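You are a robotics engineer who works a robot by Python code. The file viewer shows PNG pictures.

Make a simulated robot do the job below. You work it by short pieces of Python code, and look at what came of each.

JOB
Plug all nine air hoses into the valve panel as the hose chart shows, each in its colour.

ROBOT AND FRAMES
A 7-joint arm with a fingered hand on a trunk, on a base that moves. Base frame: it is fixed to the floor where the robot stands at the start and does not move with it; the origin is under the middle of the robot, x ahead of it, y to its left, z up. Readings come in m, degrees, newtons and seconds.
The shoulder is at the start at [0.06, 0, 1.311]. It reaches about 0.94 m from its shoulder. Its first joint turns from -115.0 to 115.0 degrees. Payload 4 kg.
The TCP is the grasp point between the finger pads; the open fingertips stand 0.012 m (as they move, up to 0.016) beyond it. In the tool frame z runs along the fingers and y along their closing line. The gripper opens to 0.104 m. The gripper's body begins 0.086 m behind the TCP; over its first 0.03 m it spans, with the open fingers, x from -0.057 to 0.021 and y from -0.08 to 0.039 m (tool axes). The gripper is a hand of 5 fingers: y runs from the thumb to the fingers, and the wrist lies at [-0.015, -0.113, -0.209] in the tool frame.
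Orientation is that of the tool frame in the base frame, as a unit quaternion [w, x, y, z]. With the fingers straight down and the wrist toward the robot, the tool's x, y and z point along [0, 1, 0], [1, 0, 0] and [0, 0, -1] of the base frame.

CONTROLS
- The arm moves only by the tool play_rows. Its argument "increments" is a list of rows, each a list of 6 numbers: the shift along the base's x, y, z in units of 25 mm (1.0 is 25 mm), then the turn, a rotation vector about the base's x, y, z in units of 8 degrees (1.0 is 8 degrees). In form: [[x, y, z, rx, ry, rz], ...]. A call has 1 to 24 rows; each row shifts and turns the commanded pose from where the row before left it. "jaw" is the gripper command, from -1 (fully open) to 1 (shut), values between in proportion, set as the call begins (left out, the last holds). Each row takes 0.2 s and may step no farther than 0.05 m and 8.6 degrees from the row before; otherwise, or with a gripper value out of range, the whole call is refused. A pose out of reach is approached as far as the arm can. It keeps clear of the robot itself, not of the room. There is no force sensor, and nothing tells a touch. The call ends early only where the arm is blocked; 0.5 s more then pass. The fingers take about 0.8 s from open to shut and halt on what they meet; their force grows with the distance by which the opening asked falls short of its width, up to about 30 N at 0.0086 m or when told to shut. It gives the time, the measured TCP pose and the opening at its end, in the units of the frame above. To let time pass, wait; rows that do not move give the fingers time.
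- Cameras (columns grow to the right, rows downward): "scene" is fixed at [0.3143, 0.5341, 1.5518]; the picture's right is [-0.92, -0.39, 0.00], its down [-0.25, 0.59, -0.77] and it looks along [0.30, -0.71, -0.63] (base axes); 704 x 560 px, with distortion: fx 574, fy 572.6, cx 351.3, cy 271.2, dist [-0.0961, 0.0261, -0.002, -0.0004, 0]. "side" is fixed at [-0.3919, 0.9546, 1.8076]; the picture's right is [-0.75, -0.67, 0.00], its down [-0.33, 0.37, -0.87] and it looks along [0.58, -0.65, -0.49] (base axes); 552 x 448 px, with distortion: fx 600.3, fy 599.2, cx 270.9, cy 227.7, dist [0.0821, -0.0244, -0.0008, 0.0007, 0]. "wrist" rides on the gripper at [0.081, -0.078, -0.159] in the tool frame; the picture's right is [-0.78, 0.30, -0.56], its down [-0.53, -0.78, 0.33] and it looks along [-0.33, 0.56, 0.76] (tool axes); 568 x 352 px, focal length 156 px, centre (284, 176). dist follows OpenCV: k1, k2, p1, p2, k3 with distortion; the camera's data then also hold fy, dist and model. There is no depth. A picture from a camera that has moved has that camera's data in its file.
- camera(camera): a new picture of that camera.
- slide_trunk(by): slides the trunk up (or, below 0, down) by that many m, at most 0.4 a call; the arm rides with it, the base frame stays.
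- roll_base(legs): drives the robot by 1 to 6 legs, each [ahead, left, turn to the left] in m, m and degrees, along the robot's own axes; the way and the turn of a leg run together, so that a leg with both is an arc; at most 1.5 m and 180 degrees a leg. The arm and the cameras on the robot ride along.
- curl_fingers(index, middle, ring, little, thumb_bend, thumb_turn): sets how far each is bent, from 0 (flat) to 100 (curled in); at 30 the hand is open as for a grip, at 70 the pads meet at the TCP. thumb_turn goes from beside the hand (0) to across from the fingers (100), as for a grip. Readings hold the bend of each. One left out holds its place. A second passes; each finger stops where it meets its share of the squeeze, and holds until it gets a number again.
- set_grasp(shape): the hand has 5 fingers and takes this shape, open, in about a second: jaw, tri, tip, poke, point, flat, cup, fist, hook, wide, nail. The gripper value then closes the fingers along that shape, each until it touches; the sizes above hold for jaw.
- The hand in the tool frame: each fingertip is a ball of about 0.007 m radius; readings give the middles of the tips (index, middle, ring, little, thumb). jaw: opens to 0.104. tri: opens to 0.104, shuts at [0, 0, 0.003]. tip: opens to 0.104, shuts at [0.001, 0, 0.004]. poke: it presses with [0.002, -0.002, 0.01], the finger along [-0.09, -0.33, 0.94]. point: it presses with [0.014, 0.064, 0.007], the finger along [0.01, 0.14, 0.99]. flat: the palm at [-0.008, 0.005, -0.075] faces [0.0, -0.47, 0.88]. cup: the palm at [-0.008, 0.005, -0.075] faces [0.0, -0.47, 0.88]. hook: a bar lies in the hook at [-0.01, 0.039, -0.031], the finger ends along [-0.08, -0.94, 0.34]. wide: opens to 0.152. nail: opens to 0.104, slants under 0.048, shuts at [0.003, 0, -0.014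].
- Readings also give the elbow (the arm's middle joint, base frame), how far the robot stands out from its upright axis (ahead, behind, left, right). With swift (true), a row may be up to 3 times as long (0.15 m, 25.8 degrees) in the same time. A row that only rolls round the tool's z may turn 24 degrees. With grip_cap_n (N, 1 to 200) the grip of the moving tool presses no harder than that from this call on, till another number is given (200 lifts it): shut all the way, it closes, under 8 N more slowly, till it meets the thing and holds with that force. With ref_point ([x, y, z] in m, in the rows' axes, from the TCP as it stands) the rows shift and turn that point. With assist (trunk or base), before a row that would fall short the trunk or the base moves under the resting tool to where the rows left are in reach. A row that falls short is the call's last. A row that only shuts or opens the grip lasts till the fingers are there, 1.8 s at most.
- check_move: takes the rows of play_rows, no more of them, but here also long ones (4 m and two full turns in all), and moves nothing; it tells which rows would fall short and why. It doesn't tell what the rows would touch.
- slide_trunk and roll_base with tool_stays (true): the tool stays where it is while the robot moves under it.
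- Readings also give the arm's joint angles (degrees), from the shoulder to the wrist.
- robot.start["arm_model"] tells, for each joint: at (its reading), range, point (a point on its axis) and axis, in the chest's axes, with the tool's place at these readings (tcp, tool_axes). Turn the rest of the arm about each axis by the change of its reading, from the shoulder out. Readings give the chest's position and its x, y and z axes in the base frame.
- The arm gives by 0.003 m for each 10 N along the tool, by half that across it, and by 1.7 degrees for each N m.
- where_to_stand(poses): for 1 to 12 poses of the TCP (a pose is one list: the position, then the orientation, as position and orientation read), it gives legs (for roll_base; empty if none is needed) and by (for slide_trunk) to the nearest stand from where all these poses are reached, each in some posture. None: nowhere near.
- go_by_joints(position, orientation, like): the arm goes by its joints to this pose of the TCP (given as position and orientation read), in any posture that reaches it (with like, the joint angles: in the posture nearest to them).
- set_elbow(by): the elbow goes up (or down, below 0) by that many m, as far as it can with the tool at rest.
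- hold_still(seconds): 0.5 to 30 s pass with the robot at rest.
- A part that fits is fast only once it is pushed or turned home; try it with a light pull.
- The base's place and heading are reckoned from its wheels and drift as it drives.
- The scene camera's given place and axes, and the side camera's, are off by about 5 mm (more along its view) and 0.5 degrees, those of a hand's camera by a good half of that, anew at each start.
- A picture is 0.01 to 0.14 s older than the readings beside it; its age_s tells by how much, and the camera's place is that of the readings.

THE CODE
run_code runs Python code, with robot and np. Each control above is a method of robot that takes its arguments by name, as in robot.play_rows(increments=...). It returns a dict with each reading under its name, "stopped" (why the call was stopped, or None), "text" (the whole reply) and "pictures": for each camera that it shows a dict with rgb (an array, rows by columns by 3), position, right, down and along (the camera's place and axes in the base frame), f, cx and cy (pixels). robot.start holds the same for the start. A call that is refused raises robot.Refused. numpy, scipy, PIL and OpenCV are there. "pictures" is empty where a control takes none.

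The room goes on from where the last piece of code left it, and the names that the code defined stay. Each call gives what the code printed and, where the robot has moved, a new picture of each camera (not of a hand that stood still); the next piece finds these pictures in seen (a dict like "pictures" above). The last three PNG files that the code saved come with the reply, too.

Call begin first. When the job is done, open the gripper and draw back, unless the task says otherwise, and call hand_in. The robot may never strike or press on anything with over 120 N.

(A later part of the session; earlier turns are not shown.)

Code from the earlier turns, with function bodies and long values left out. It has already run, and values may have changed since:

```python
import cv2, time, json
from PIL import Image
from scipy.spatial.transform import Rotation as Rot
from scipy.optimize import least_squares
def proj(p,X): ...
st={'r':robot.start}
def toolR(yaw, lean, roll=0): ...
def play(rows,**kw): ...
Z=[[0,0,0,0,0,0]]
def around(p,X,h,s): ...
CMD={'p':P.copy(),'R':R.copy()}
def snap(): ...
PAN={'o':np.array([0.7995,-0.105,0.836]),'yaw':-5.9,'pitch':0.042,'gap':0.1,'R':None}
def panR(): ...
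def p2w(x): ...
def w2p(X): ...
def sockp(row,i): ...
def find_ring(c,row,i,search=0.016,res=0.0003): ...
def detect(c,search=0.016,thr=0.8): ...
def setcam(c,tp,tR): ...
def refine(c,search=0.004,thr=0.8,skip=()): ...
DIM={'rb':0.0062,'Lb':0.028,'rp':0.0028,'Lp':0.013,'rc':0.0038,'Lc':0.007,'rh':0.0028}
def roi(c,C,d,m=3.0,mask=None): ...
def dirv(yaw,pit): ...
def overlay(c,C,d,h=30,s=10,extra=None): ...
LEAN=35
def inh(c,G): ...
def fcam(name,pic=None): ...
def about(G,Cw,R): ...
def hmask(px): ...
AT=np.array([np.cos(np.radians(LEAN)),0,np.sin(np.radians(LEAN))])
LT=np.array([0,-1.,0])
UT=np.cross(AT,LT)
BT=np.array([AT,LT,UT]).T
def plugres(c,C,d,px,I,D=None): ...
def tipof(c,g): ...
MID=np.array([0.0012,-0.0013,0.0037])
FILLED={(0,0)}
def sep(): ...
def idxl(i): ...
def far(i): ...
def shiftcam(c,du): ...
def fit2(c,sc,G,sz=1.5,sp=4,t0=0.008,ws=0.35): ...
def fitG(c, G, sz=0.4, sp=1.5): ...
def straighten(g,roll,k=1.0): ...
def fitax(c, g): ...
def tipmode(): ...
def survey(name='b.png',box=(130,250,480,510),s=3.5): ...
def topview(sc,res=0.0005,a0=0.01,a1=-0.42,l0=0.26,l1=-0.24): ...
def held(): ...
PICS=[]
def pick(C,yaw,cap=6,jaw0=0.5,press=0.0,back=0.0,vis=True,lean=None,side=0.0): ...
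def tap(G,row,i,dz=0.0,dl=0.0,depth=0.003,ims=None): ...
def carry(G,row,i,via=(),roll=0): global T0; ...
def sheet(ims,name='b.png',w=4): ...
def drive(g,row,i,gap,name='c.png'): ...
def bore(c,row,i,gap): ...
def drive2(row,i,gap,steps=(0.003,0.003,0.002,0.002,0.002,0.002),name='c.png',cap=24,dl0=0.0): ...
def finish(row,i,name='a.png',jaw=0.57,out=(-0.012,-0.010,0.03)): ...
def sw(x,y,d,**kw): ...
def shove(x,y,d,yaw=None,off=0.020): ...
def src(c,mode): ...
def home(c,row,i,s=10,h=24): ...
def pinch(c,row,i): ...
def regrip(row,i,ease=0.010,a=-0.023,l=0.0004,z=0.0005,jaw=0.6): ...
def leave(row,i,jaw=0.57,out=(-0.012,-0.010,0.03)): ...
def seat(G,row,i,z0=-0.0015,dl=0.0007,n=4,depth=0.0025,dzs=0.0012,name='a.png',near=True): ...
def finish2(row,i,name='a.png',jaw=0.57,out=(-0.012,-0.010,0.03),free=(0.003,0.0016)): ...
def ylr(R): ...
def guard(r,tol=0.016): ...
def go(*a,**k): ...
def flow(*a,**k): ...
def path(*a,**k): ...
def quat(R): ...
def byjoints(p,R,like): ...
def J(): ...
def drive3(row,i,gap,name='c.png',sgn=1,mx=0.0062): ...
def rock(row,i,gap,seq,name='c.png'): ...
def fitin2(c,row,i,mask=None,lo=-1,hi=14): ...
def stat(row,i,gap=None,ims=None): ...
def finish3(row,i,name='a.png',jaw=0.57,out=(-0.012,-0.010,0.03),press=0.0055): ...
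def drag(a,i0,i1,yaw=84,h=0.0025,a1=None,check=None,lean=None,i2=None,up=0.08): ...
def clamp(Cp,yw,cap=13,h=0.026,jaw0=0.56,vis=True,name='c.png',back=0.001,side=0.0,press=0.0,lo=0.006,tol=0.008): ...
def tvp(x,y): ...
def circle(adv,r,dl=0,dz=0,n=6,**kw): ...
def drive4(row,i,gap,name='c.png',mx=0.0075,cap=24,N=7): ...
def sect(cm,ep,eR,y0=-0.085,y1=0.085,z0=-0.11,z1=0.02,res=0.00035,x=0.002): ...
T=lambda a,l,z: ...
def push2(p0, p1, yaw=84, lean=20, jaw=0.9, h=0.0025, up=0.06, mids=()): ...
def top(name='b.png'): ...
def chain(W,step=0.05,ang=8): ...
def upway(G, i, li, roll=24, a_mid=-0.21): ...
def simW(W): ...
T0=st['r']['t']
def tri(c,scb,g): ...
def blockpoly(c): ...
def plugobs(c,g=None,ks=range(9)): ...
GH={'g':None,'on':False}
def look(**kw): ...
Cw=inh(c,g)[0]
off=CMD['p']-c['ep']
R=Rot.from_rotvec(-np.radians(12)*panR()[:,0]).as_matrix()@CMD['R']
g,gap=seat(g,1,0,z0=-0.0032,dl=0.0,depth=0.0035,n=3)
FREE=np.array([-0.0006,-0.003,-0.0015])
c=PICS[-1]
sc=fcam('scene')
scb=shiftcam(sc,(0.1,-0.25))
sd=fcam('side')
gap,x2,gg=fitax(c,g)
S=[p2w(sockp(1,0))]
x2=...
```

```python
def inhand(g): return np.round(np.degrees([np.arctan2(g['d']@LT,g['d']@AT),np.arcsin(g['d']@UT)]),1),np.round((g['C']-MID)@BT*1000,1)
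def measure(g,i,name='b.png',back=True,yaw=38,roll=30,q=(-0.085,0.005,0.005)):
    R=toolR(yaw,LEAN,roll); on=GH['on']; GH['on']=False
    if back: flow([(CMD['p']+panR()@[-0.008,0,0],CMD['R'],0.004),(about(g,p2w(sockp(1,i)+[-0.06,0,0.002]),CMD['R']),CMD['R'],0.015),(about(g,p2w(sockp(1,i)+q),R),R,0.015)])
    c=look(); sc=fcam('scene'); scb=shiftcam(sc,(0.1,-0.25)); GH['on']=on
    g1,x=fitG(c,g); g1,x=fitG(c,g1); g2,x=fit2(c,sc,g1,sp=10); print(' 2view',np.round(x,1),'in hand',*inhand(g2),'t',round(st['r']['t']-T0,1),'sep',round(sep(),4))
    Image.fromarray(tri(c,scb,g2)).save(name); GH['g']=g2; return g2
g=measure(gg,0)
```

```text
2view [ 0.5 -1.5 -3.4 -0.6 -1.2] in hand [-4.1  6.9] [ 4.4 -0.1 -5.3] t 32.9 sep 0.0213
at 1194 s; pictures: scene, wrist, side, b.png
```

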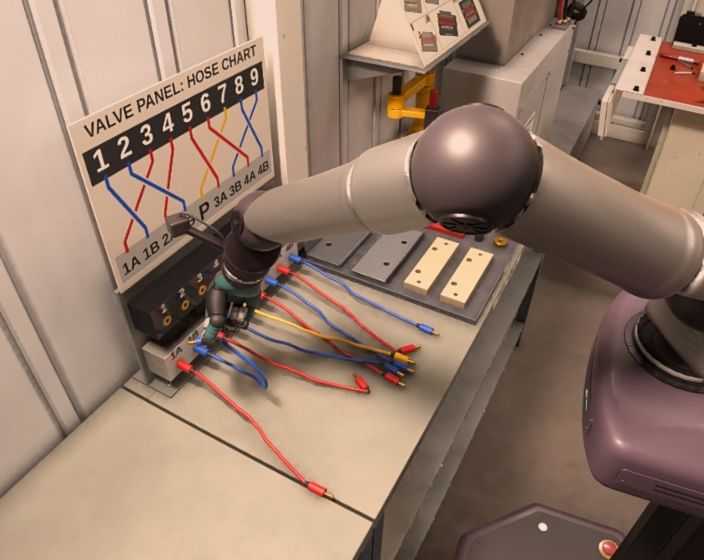

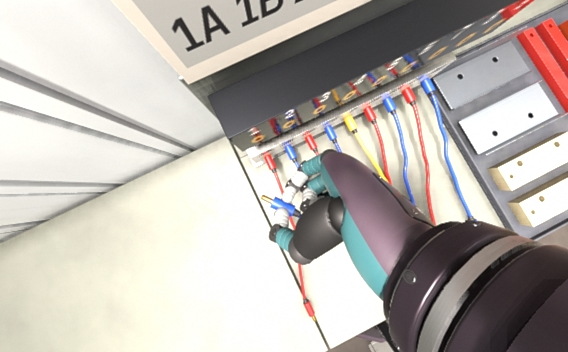

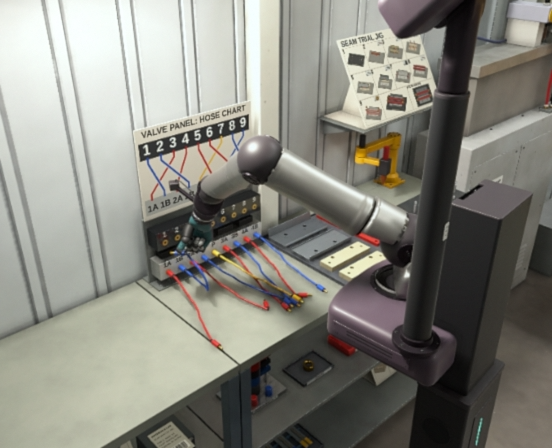

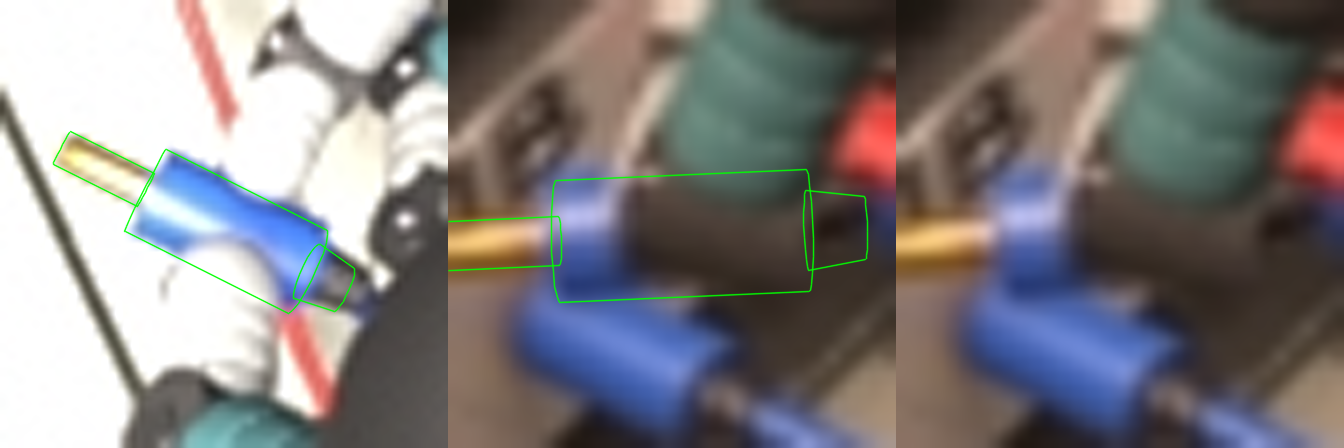

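```python
R=straighten(g,12,0.5); print(ylr(R))
o=np.array([-0.0006,-0.003,-0.0015])
flow([(about(g,p2w(sockp(1,0)+[-0.055,0,0.002]+o),R),R,0.015),(about(g,p2w(sockp(1,0)+[-0.032,0,-0.0025]+o),R),R,0.008)]); held()
g,gap=seat(g,1,0,z0=-0.0008,dl=-0.0002,depth=0.003,n=0); print('cam',np.round(w2p(PICS[-1]['position'])*1000))
```

```text
[-4. 23. 12.]
before tip(a,l,z)mm [-6.4 -1.1 -0.3] yaw,pitch [-0.9  3.5] cmd-est [-0.3 -2.4 -2.1] gw 0.0065 n 9
   in-hand [-0.6 -0.1  0.   2.   0. ]
near   tip(a,l,z)mm [-3.3 -0.2  0.1] yaw,pitch [-1.4  3.4] cmd-est [-0.6 -2.7 -2.9] gw 0.0065 n 9
   gap 12.8 tip [ 0.6  0.3 -0.7] slip [-0.1 -0.2 -0.1] lead [ 1.6 -3.3 -2.8] sep 0.0213 t 36.8
cam [-13. 206. 277.]
at 1198 s; pictures: scene, wrist, side, a.png
```

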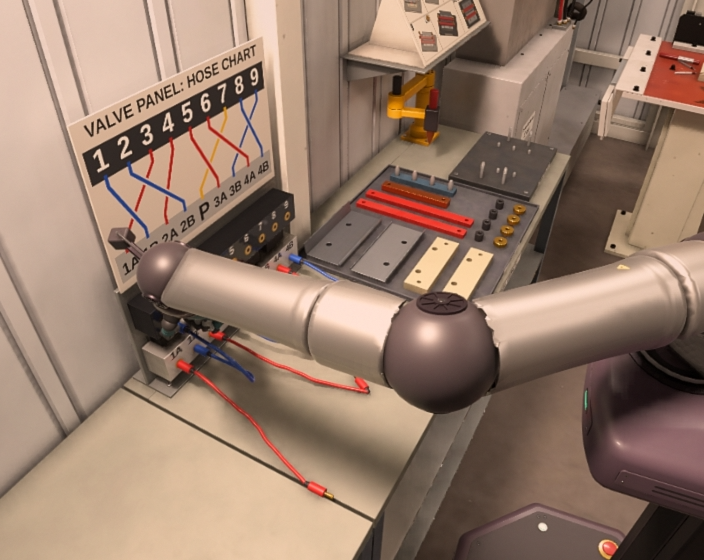

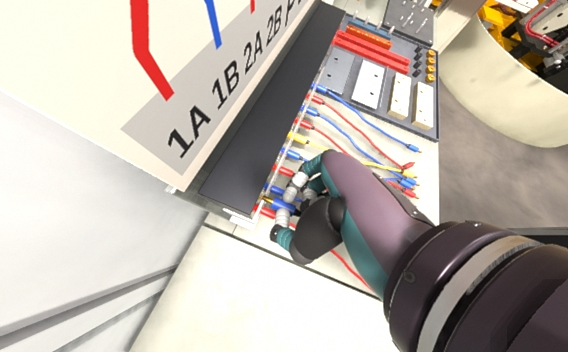

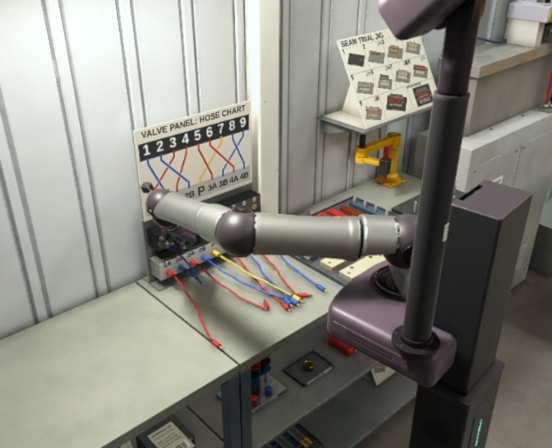

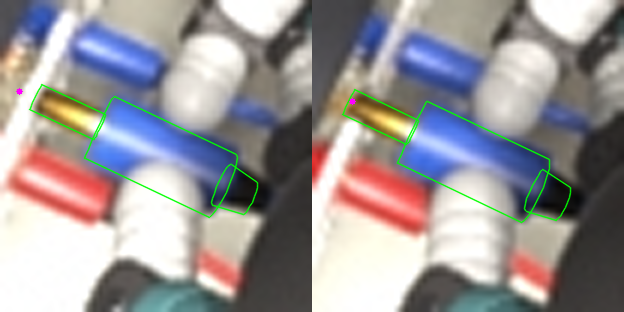

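```python
c=PICS[-1]
def lines(c,Cw,h,s,segs):
    u=np.round(proj(c,Cw)[0]).astype(int); im=around(c,Cw,h,s).copy(); f=lambda U:((U-(u-h)+0.5)*s).astype(np.int32)
    for P,col in segs: cv2.polylines(im,[f(proj(c,np.array([p2w(q) for q in P])))],False,col,1,cv2.LINE_AA)
    return im
l0=idxl(0); th=np.linspace(0,2*np.pi,30)
segs=[([(0,l0+0.04,z),(0,l0-0.06,z)],col) for z,col in ((0.135,(0,255,0)),(0.035,(255,255,0)))]+[([(0,idxl(k)+0.008*np.cos(t),0.1+0.008*np.sin(t)) for t in th],(255,0,255)) for k in (0,1)]
a=lines(c,p2w(sockp(1,0)+[-0.008,-0.01,0]),36,11,segs); b_=around(c,p2w(sockp(1,0)+[-0.008,-0.01,0]),36,11)
Image.fromarray(np.hstack([a,b_])).save('a.png')
```

```text
at 1198 s; pictures: a.png
```

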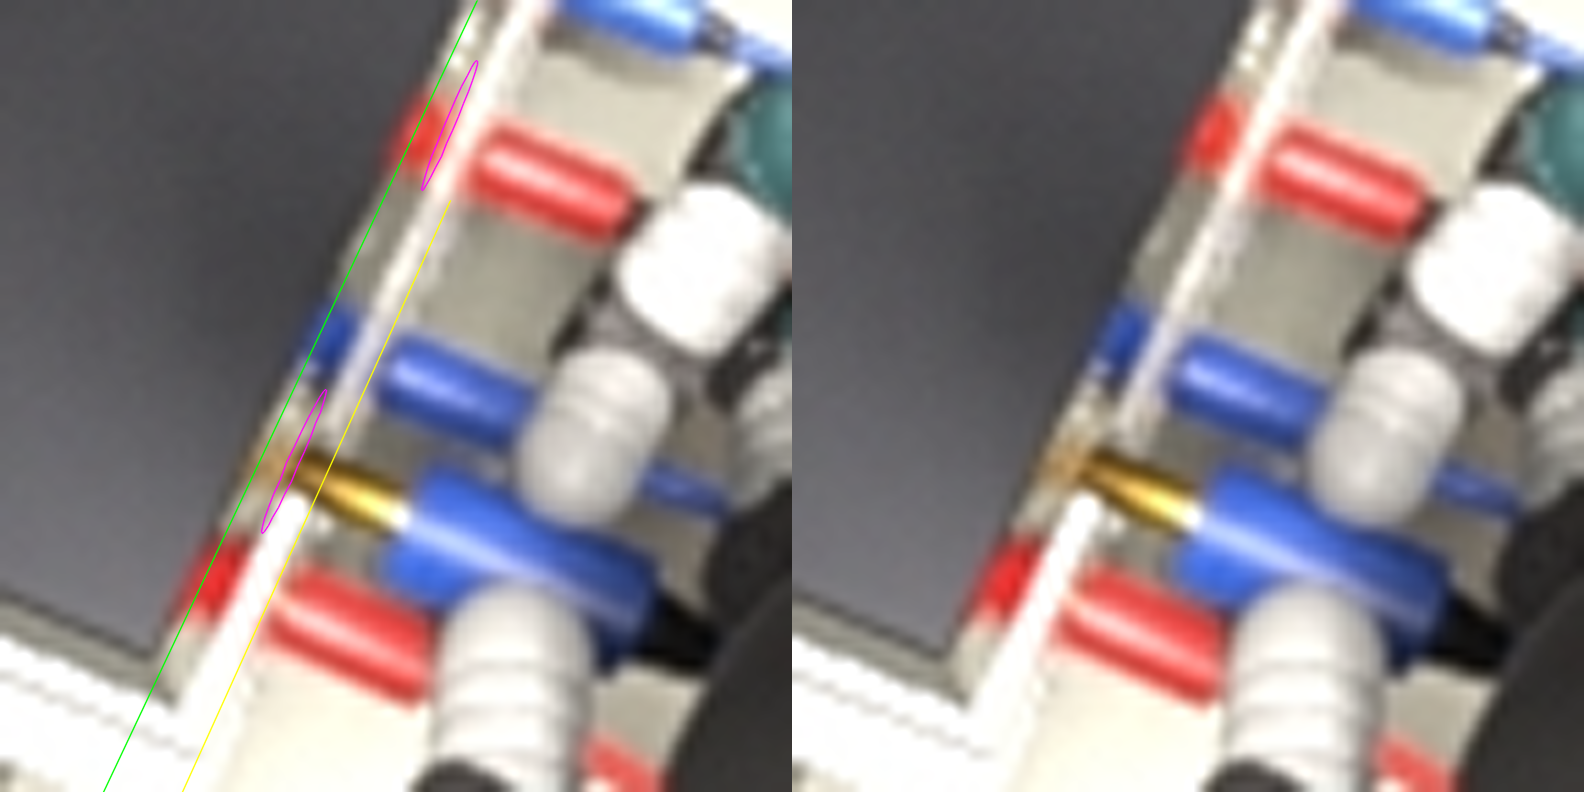

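```python
def taps(g,row,i,zs,dl=0.0,depth=0.003,name='a.png'):
    ims=[]; S=[p2w(sockp(row,i))]
    for z in zs:
        c=PICS[-1]; t=w2p(tipof(c,g))-sockp(row,i); ld=(CMD['p']-c['ep'])@panR()
        P0=CMD['p']+panR()@[-0.0035-(ld[0]-FREE[0])-t[0],0,0]
        path([P0,P0+panR()@[0,(dl-t[1])*0.7,z-t[2]]])
        c=look(); g,x=fitG(c,g); GH['g']=g; t=w2p(tipof(c,g))-sockp(row,i); held()
        P0=CMD['p']+panR()@((np.array([0,dl,z])-t)*[1,0.6,0.6])
        path([P0+panR()@[a,0,0] for a in (-0.001,depth*0.5,depth)])
        c=look(); PICS.append(c); xx,m=fitin2(c,row,i); gap=xx[0]; t2=w2p(tipof(c,g))-sockp(row,i)
        print(' z',z*1000,'near',np.round(t*1000,1),'tap',np.round(t2*1000,1),'GAP',np.round(xx,1),'lead',np.round(((CMD['p']-c['ep'])@panR()-FREE)*1000,1),'inhand',*inhand(g),'sep',round(sep(),4),'t',round(st['r']['t']-T0,1))
        ims.append(overlay(c,*m,h=26,s=7,extra=S))
        if gap<11.5: break
    Image.fromarray(np.hstack(ims)).save(name); return g,gap
g,gap=taps(g,1,0,[0.0013,-0.0026,0.003])
```

```text
z 1.3 near [-3.4  0.5  0.5] tap [ 1.2 -0.1 -0.3] GAP [12.4  1.5  1.6] lead [1.3 0.2 0.9] inhand [-1.3  6.9] [ 3.4 -0.1 -5.3] sep 0.0225 t 39.0
 z -2.6 near [-3.4  2.9 -1.1] tap [ 1.   0.9 -2.7] GAP [12.1  1.4  2.3] lead [ 1.5 -0.4  0.6] inhand [2.5 6.9] [ 3.1  0.4 -5.3] sep 0.0225 t 40.9
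 z 3.0 near [-3.3  0.1  2.7] tap [1.8 0.9 3.3] GAP [10.5 -0.7 -0. ] lead [ 0.9 -1.   0.5] inhand [2.1 6.9] [ 2.9  0.5 -5.3] sep 0.0218 t 42.8
at 1204 s; pictures: scene, wrist, side, a.png
```

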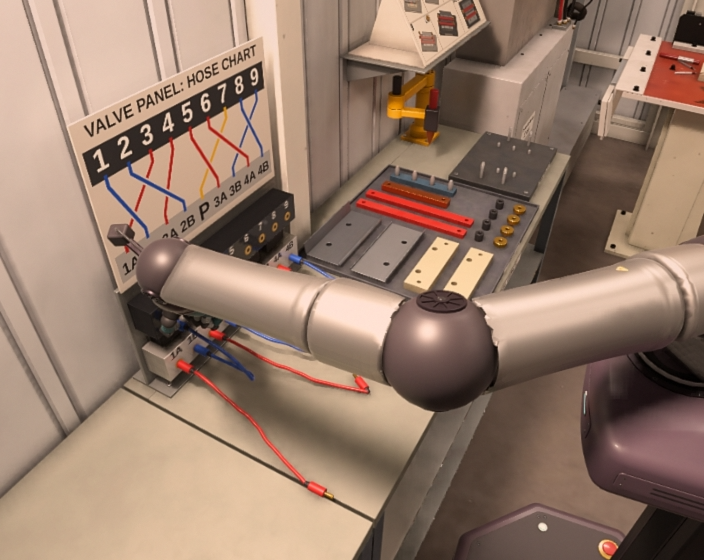

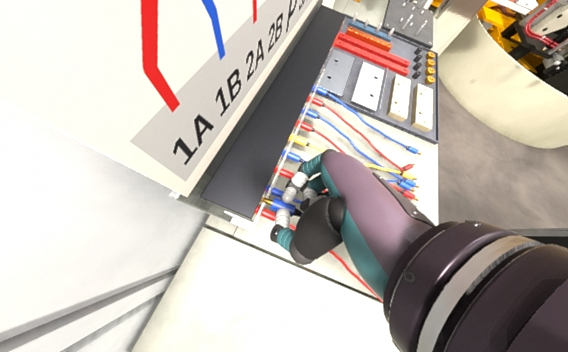

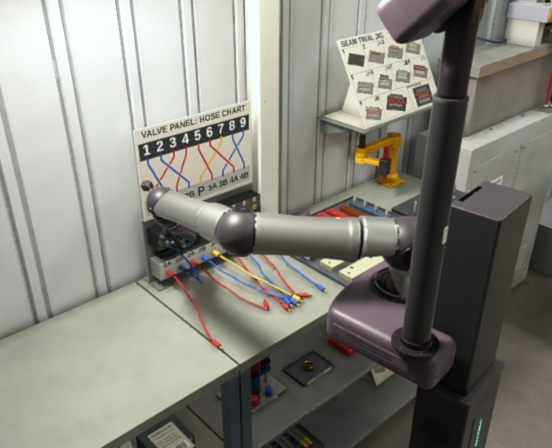

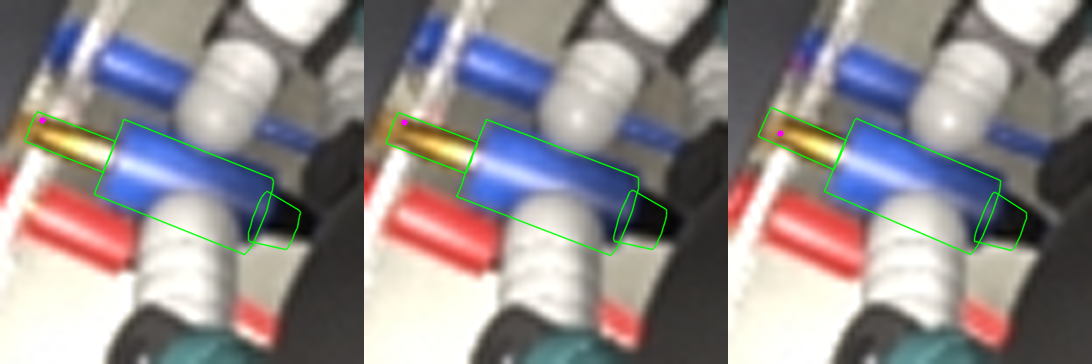

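```python
gap=rock(1,0,gap,[(2,0.3,0.3),(2,0.3,0.3)])
```

```text
gap,lat,yaw [ 9.2 -0.9  0.4] mid lat -1.1 pinch [-25.6  -2.9   6.4] lead [ 0.7 -3.2 -0.6] sep 0.0218
  gap,lat,yaw [ 8.3 -0.9  1.6] mid lat -1.5 pinch [-24.5  -3.2   6.5] lead [ 1.6 -2.6 -0.4] sep 0.0218
at 1206 s; pictures: scene, wrist, side, c.png
```

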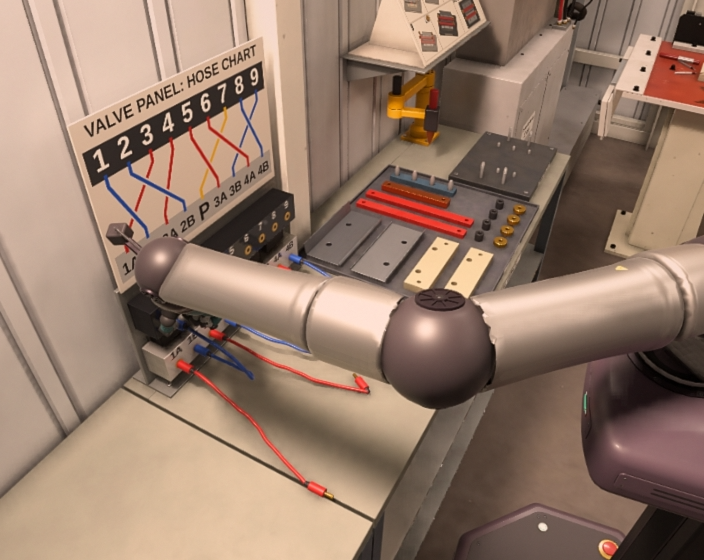

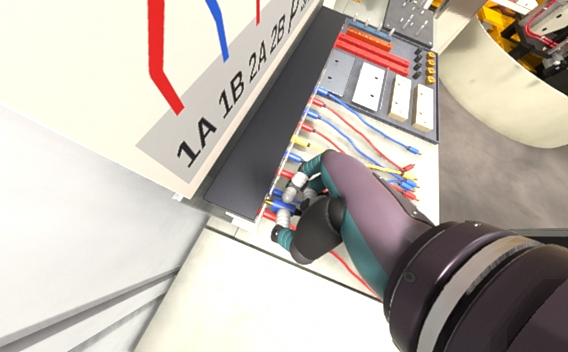

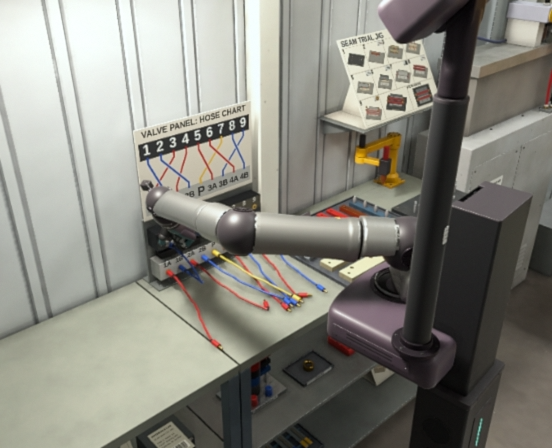

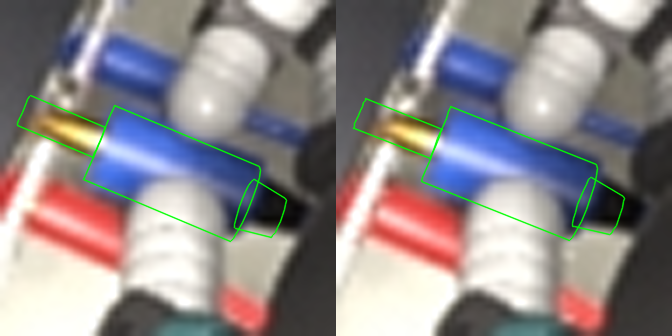

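```python
ims=[]
circle(0.0015,0.001,dl=0.001,dz=-0.0015); gap=stat(1,0,0,ims)
circle(0.0015,0.001,dl=0.0003,dz=-0.001); gap=stat(1,0,0,ims)
Image.fromarray(np.hstack(ims)).save('c.png')
```

```text
gap,lat,yaw [ 6.2 -0.8 -0.7] mid lat -0.5 pinch [-22.   -2.5   5. ] lead [ 0.6 -2.2 -0.4] sep 0.0218
  gap,lat,yaw [ 5.5 -0.8 -1. ] mid lat -0.4 pinch [-21.4  -2.5   4.6] lead [ 1.5 -1.9 -1. ] sep 0.0218
at 1209 s; pictures: scene, wrist, side, c.png
```

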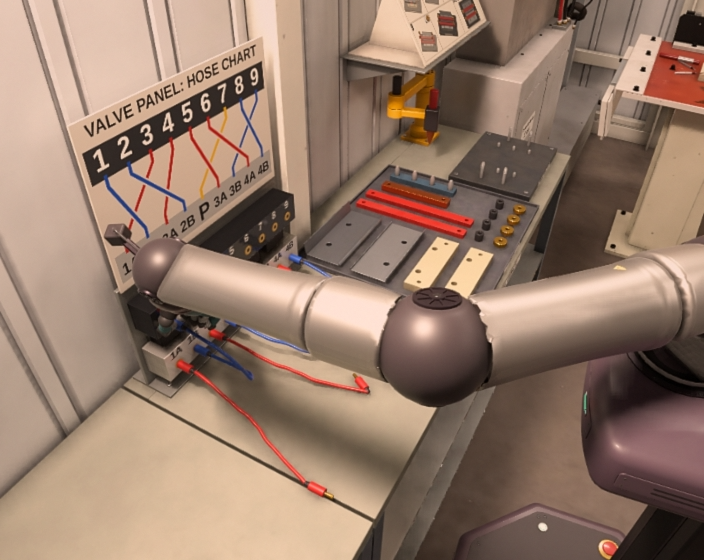

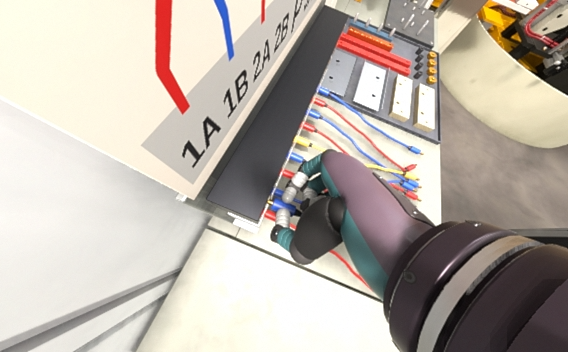

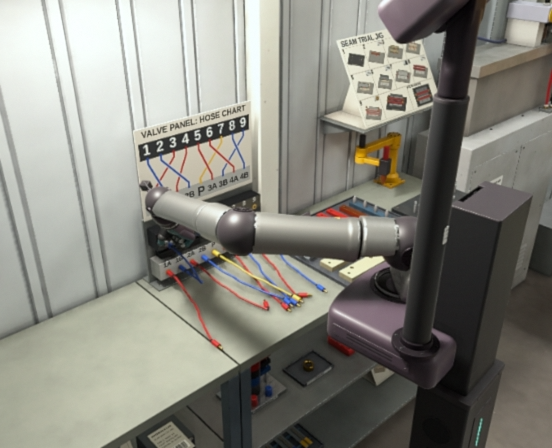

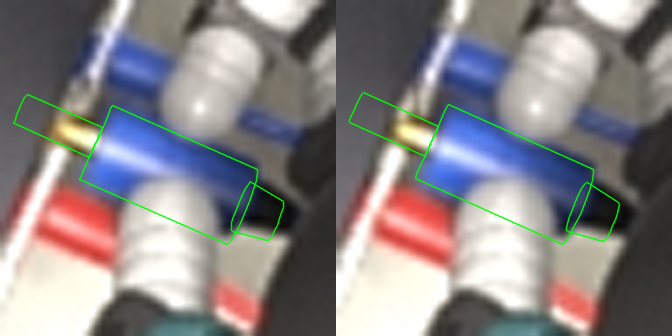

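```python
def regrip2(row,i,a=-0.0225,l=0.0,z=0.0012,roll=12,jaw=0.6,lean=26):
    c=look(); ld=(CMD['p']-c['ep'])@panR()
    if ld[0]-FREE[0]>0.002: go(CMD['p']+panR()@[-(ld[0]-FREE[0]-0.001),-(ld[1]-FREE[1])*0.7,0],step=0.004)
    play(Z*2,jaw=jaw); ims=[]; R=toolR(PAN['yaw'],lean,roll)
    for k in range(3):
        c=look(); e=np.array([a,l,z])-pinch(c,row,i); print('  open pinch',np.round(pinch(c,row,i)*1000,1)); ims.append(home(c,row,i,s=7))
        if k>0 and np.abs(e).max()<0.0008: break
        if k<2: go(CMD['p']+CMD['R']@MID-R@MID+panR()@(e*(1 if k==0 else 0.7)),R,step=0.004,pad=1)
    fr=(CMD['p']-c['ep'])@panR()
    play(Z*2,jaw=1,grip_cap_n=24); gap=stat(row,i,0,ims); Image.fromarray(np.hstack(ims)).save('b.png')
    return gap,fr
gap,FREE=regrip2(1,0,l=-0.0005)
if gap<8.5 and sep()>0.02: gap=drive4(1,0,gap,mx=0.007)
```

```text
open pinch [-20.5  -2.4   5.6]
  open pinch [-22.5  -0.7   0.6]
  gap,lat,yaw [ 5.4 -0.2  0.9] mid lat -0.5 pinch [-22.7  -0.3   0.6] lead [-0.2 -3.1 -1.4] sep 0.0223
  gap,lat,yaw [5.3 0.1 1.8] mid lat -0.5 pinch [-21.3  -0.1   0.2] lead [ 2.  -2.7 -1. ] sep 0.0224
  gap,lat,yaw [1.6 0.4 1.1] mid lat 0.2 pinch [-17.    0.7   0.8] lead [ 1.2 -3.  -1.6] sep 0.0224
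  gap,lat,yaw [-1.   0.1  1.1] mid lat -0.2 pinch [-15.    0.3   0. ] lead [ 2.7 -2.  -0.9] sep 0.0224
at 1219 s; pictures: scene, wrist, side, b.png, c.png
```

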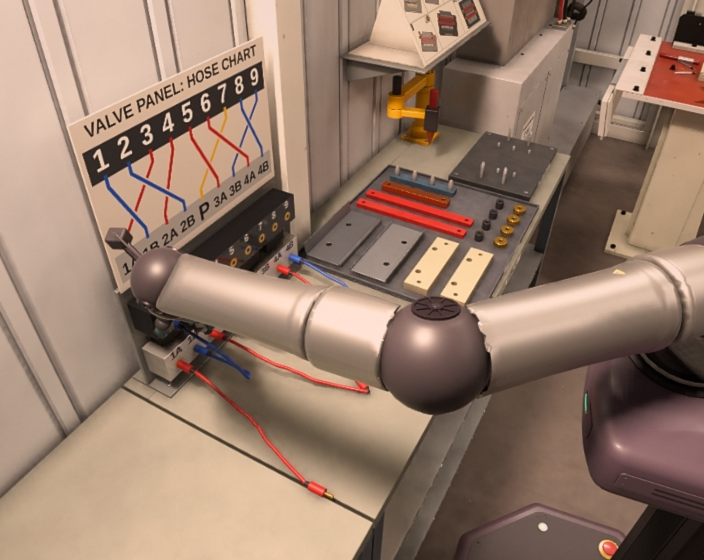

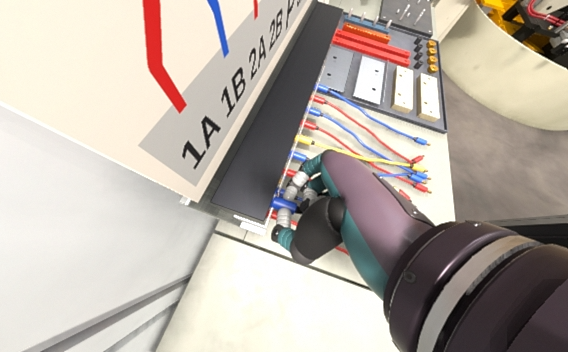

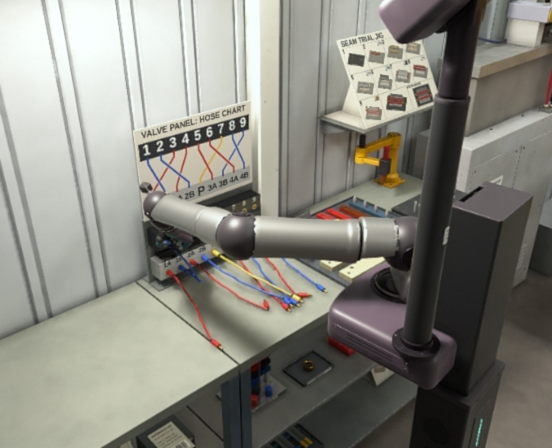

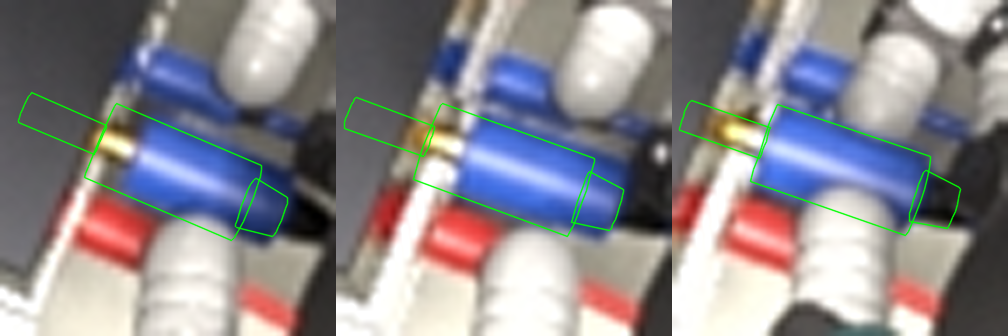

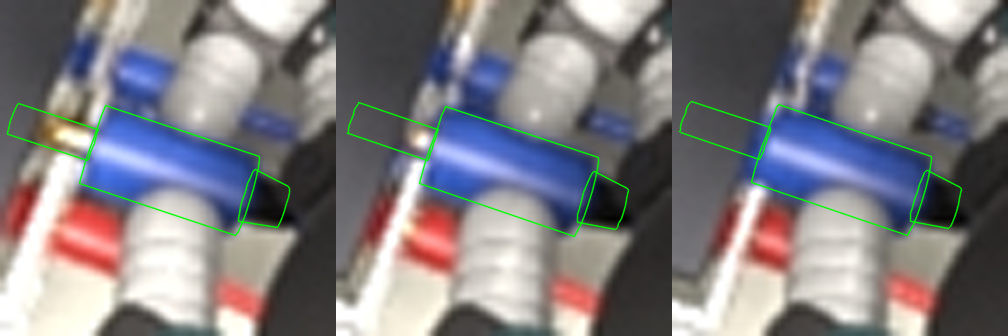

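```python
finish3(1,0,out=(-0.012,-0.005,0.03)); GH.update(on=False,g=None)
go(p2w([-0.13,0.10,0.16]),toolR(10,30,20),pad=1); c=look(); print(c['n'],np.round(c['dx'][:3]@panR()*1000,1))
sc=survey(); scb=shiftcam(sc,(0.1,-0.25))
d=dirv(PAN['yaw'],0); C=p2w(sockp(1,0)+[-0.0128,0,0]); D=dict(DIM,Lp=0.0002)
for nm,cm,mk in (('wrist',c,hmask),('scene',scb,None)):
    px,I=roi(cm,C,d,m=2.5,mask=mk); u0,u1=proj(cm,np.array([C+d*0.008,C])); t=(u1-u0)/np.linalg.norm(u1-u0); k=(px-u0)@t>0
    s=least_squares(lambda x:plugres(cm,C+panR()@[x[0]/1000,0,x[1]/1000],d,px[k],I[k],D)*0.25,np.zeros(2),loss='soft_l1',f_scale=0.5); print(nm,'a,z',np.round(s.x,1))
for k in range(1,9):
    f=find_ring(scb,1,k,0.004); print(k,None if f is None else np.round(f[0]-proj(scb,p2w(sockp(1,k)))[0],2),end=' ')
Image.fromarray(np.hstack([home(c,1,0,s=9),overlay(scb,C,d,h=18,s=12)])).save('c.png')
```

```text
press  gap,lat,yaw [-1.2 -0.   0.8] mid lat -0.2 pinch [-14.7   0.4  -0. ] lead [ 4.8 -2.1 -0.8] sep 0.0224
 pull   gap,lat,yaw [-0.1  0.3 -2.1] mid lat 0.8 pinch [-17.7   0.6   1.2] lead [-4.4 -2.7 -2. ] sep 0.0231
   free: gap [-0.2 -0.1 -1.3] 8
8 [-0.4 -0.2  0. ]
wrist a,z [-2.5  1.4]
scene a,z [-0.6 -1. ]
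1 [-0.17  0.42] 2 [-0.04  0.27] 3 [-0.12  0.43] 4 [-0.07  0.2 ] 5 [-0.14  0.39] 6 [-0.08  0.13] 7 [-0.12  0.28] 8 [-0.09  0.25]
at 1230 s; pictures: scene, wrist, side, a.png, b.png, c.png
```

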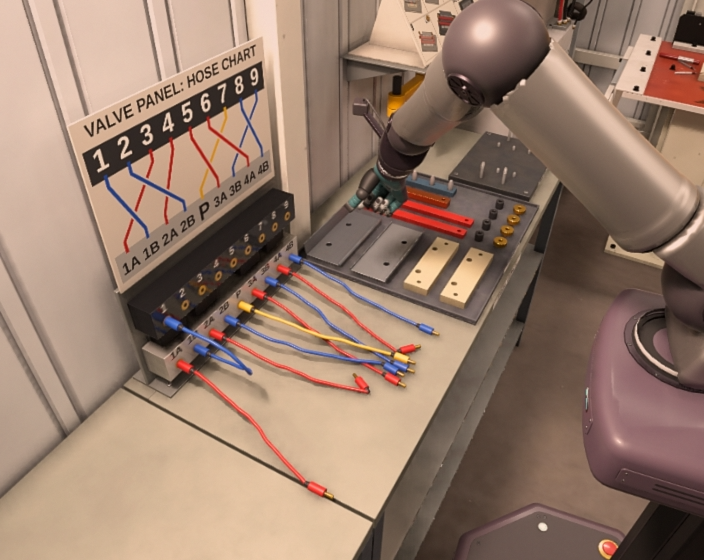

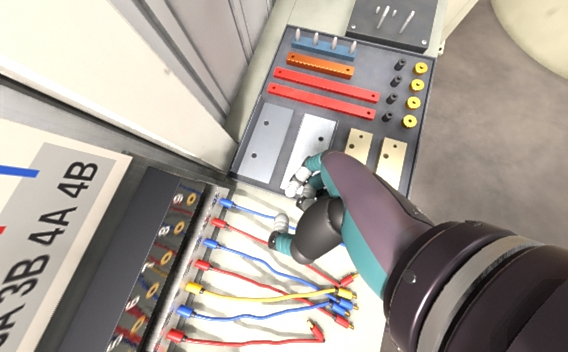

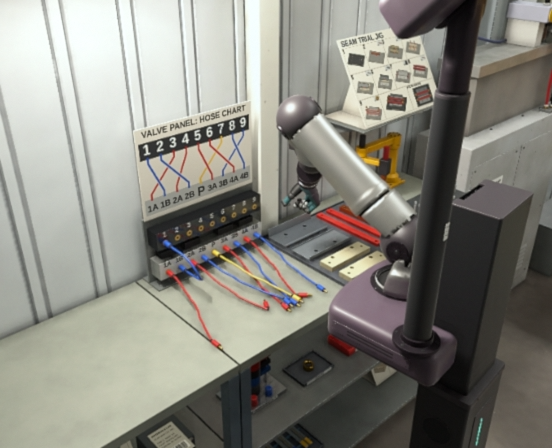

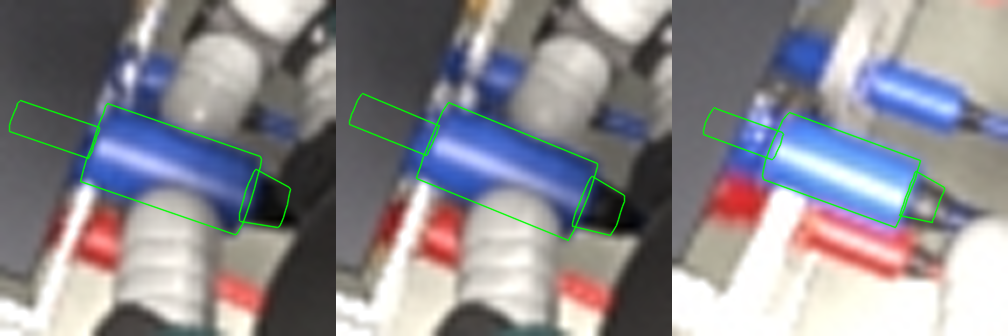

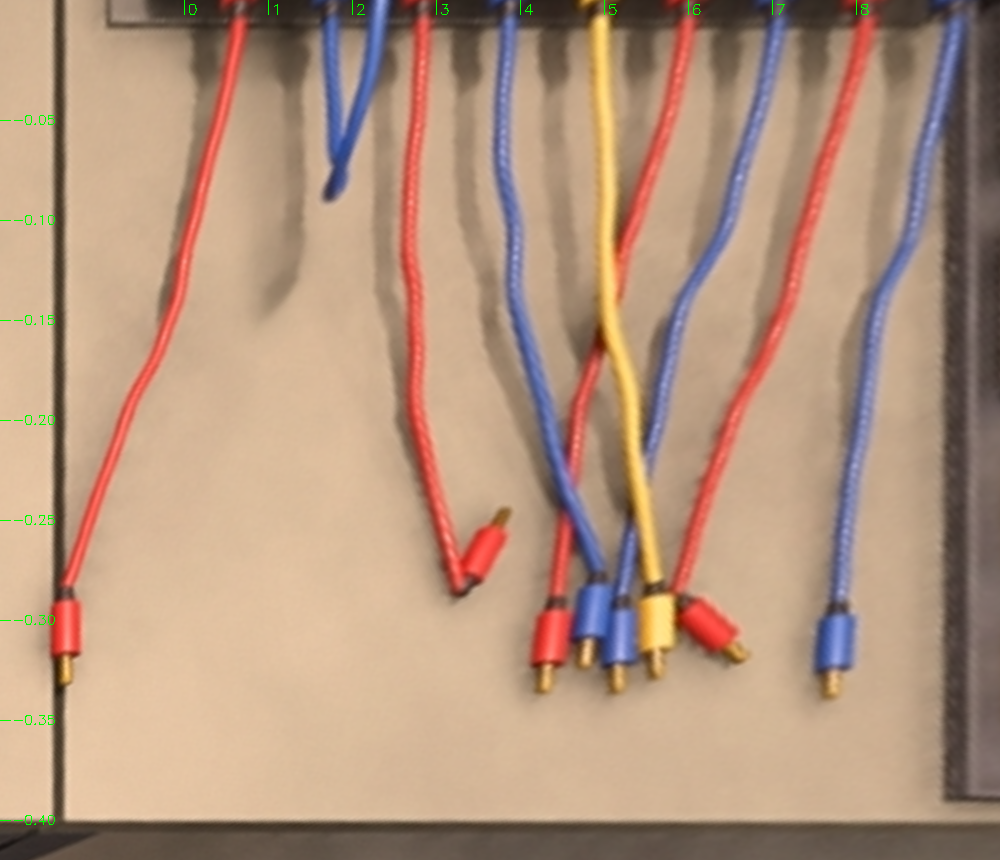

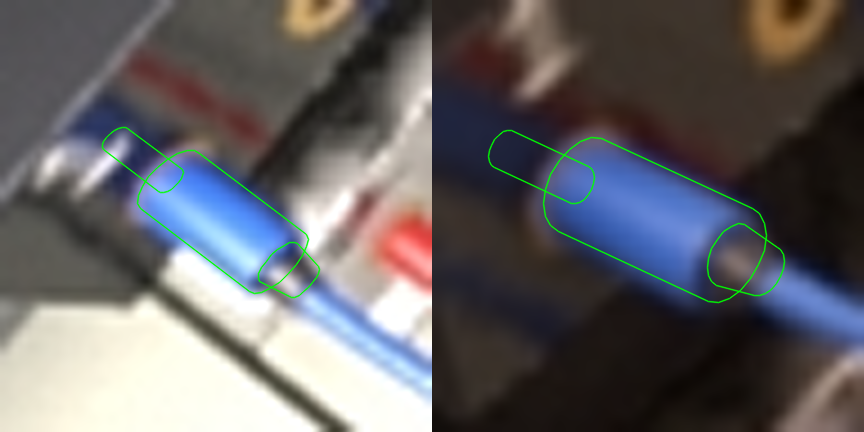

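```python
tipmode()
go(p2w([-0.22,-0.05,0.10]),toolR(84,20)); print(J())
push2((-0.233,3.38),(-0.233,1.75),jaw=0.98)
push2((-0.262,5.02),(-0.262,5.95),jaw=0.98); print(J())
go(p2w([-0.28,-0.15,0.14]),toolR(84,20),pad=1)
sc=fcam('scene'); Image.fromarray(topview(sc)).save('b.png')
```

```text
[   2.   43.  -28.  114.  106.   43. -101.]
[   8.   58.  -28.  115.  119.   53. -118.]
at 1256 s; pictures: scene, wrist, side, b.png
```

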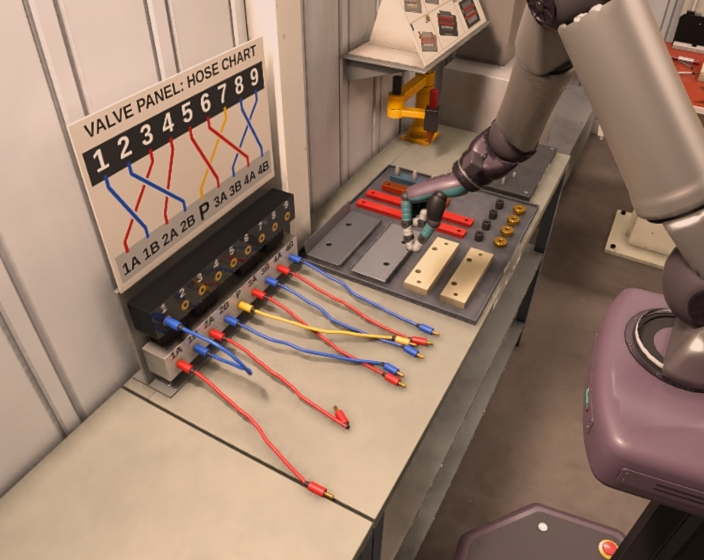

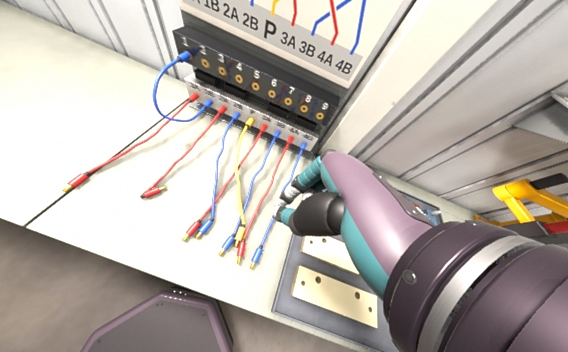

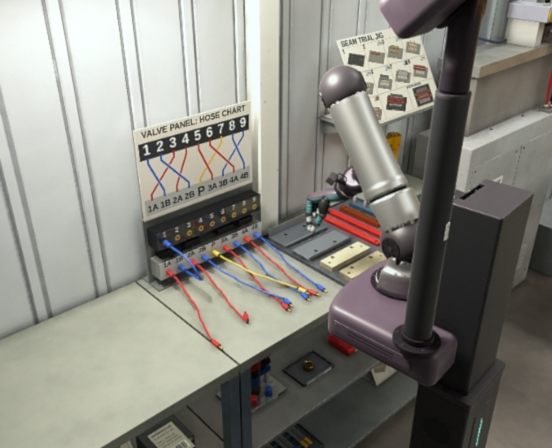

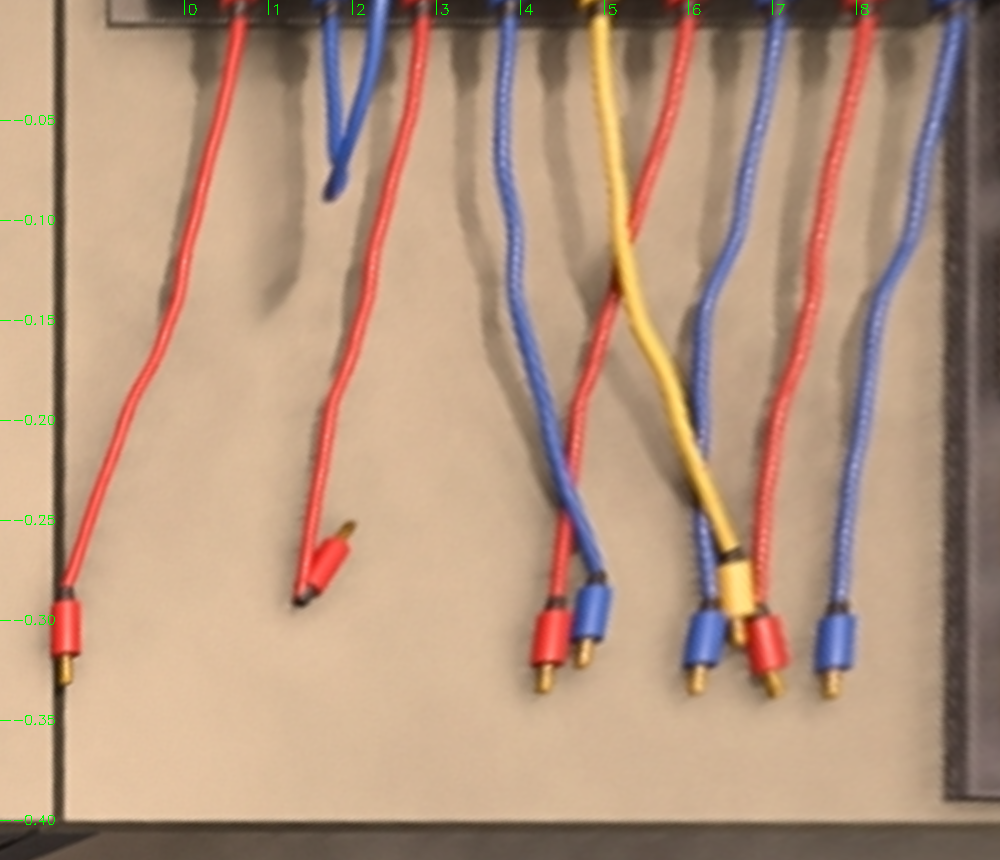

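```python
def postB():
    j=J()
    go(p2w([-0.26,-0.08,0.24]),toolR(70,30))
    byjoints(p2w([-0.26,-0.08,0.24]),toolR(84,35),[96,58,81,114,-27,28,3])
postB()
push2((-0.280,4.68),(-0.280,3.45),jaw=0.98,lean=15); print(J())
go(p2w([-0.28,-0.15,0.14]),toolR(84,30),pad=1); print(J())
sc=fcam('scene'); Image.fromarray(topview(sc)).save('b.png')
```

```text
joints [96.0, 57.1, 80.2, 113.6, -24.5, 27.6, 0.5]
[ 37.  53.  24. 125. -12. -28.  -4.]
[ 99.  68.  70. 112. -36.  26.  -8.]
at 1276 s; pictures: scene, wrist, side, b.png
```

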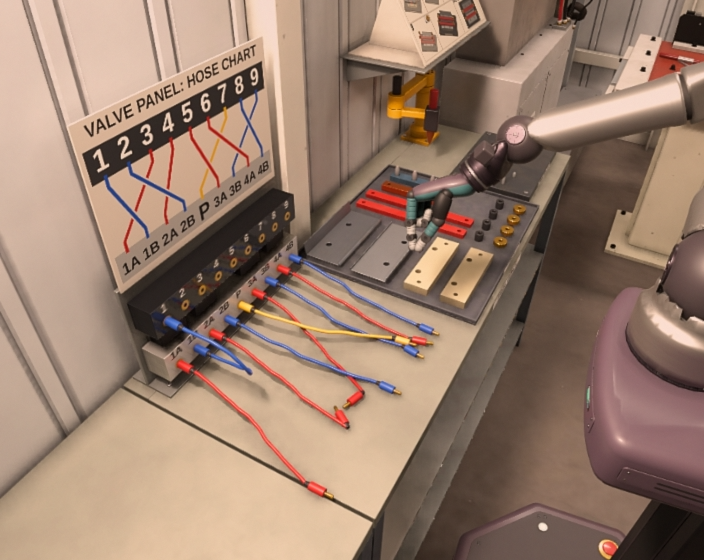

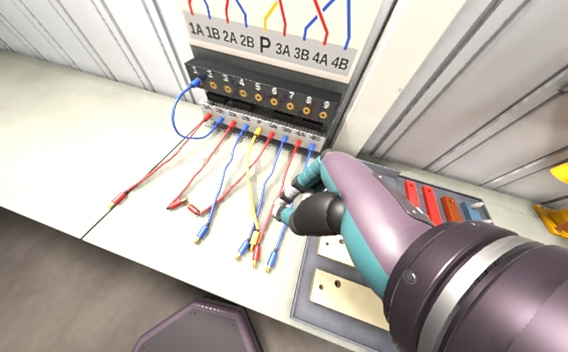

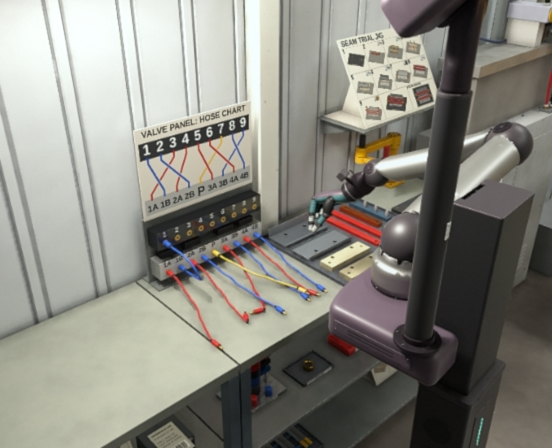

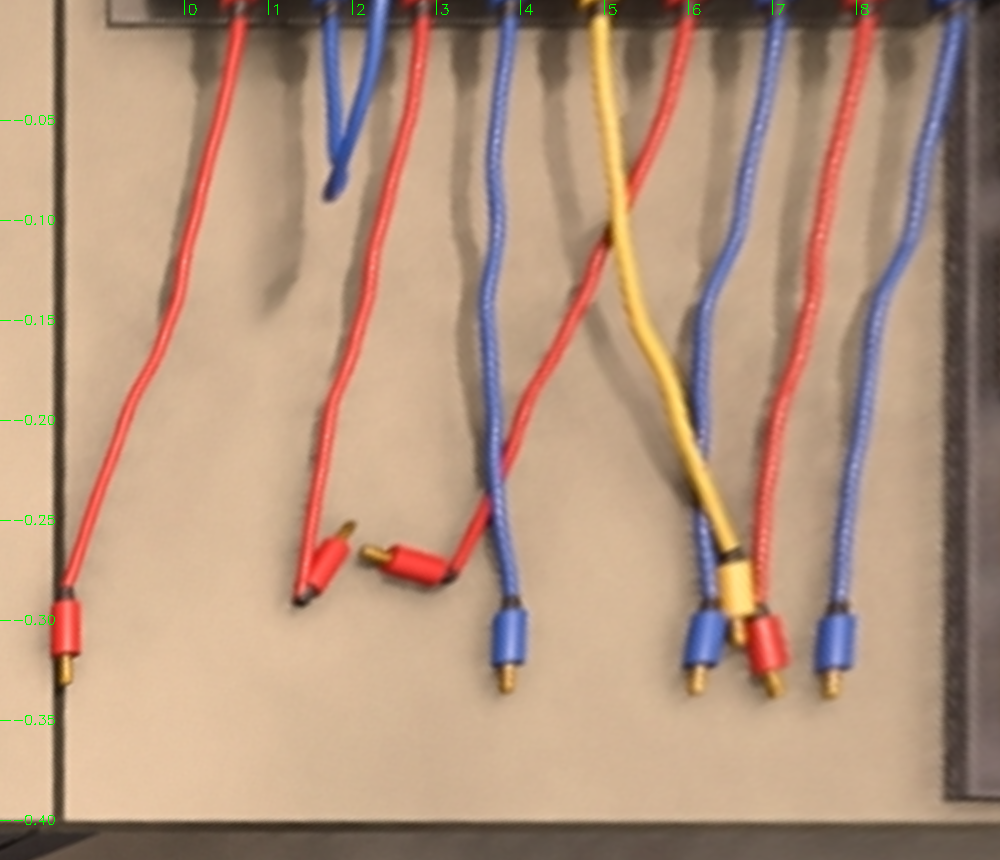

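```python
push2((-0.305,3.42),(-0.305,4.30),jaw=0.98,lean=20); print(J())
go(p2w([-0.28,-0.15,0.14]),toolR(84,30),pad=1); print(J())
sc=fcam('scene'); Image.fromarray(topview(sc)).save('b.png')
```

```text
[ 52.  56.  28. 127. -28. -25.  -0.]
[ 99.  70.  72. 112. -42.  26.  -3.]
at 1288 s; pictures: scene, wrist, side, b.png
```

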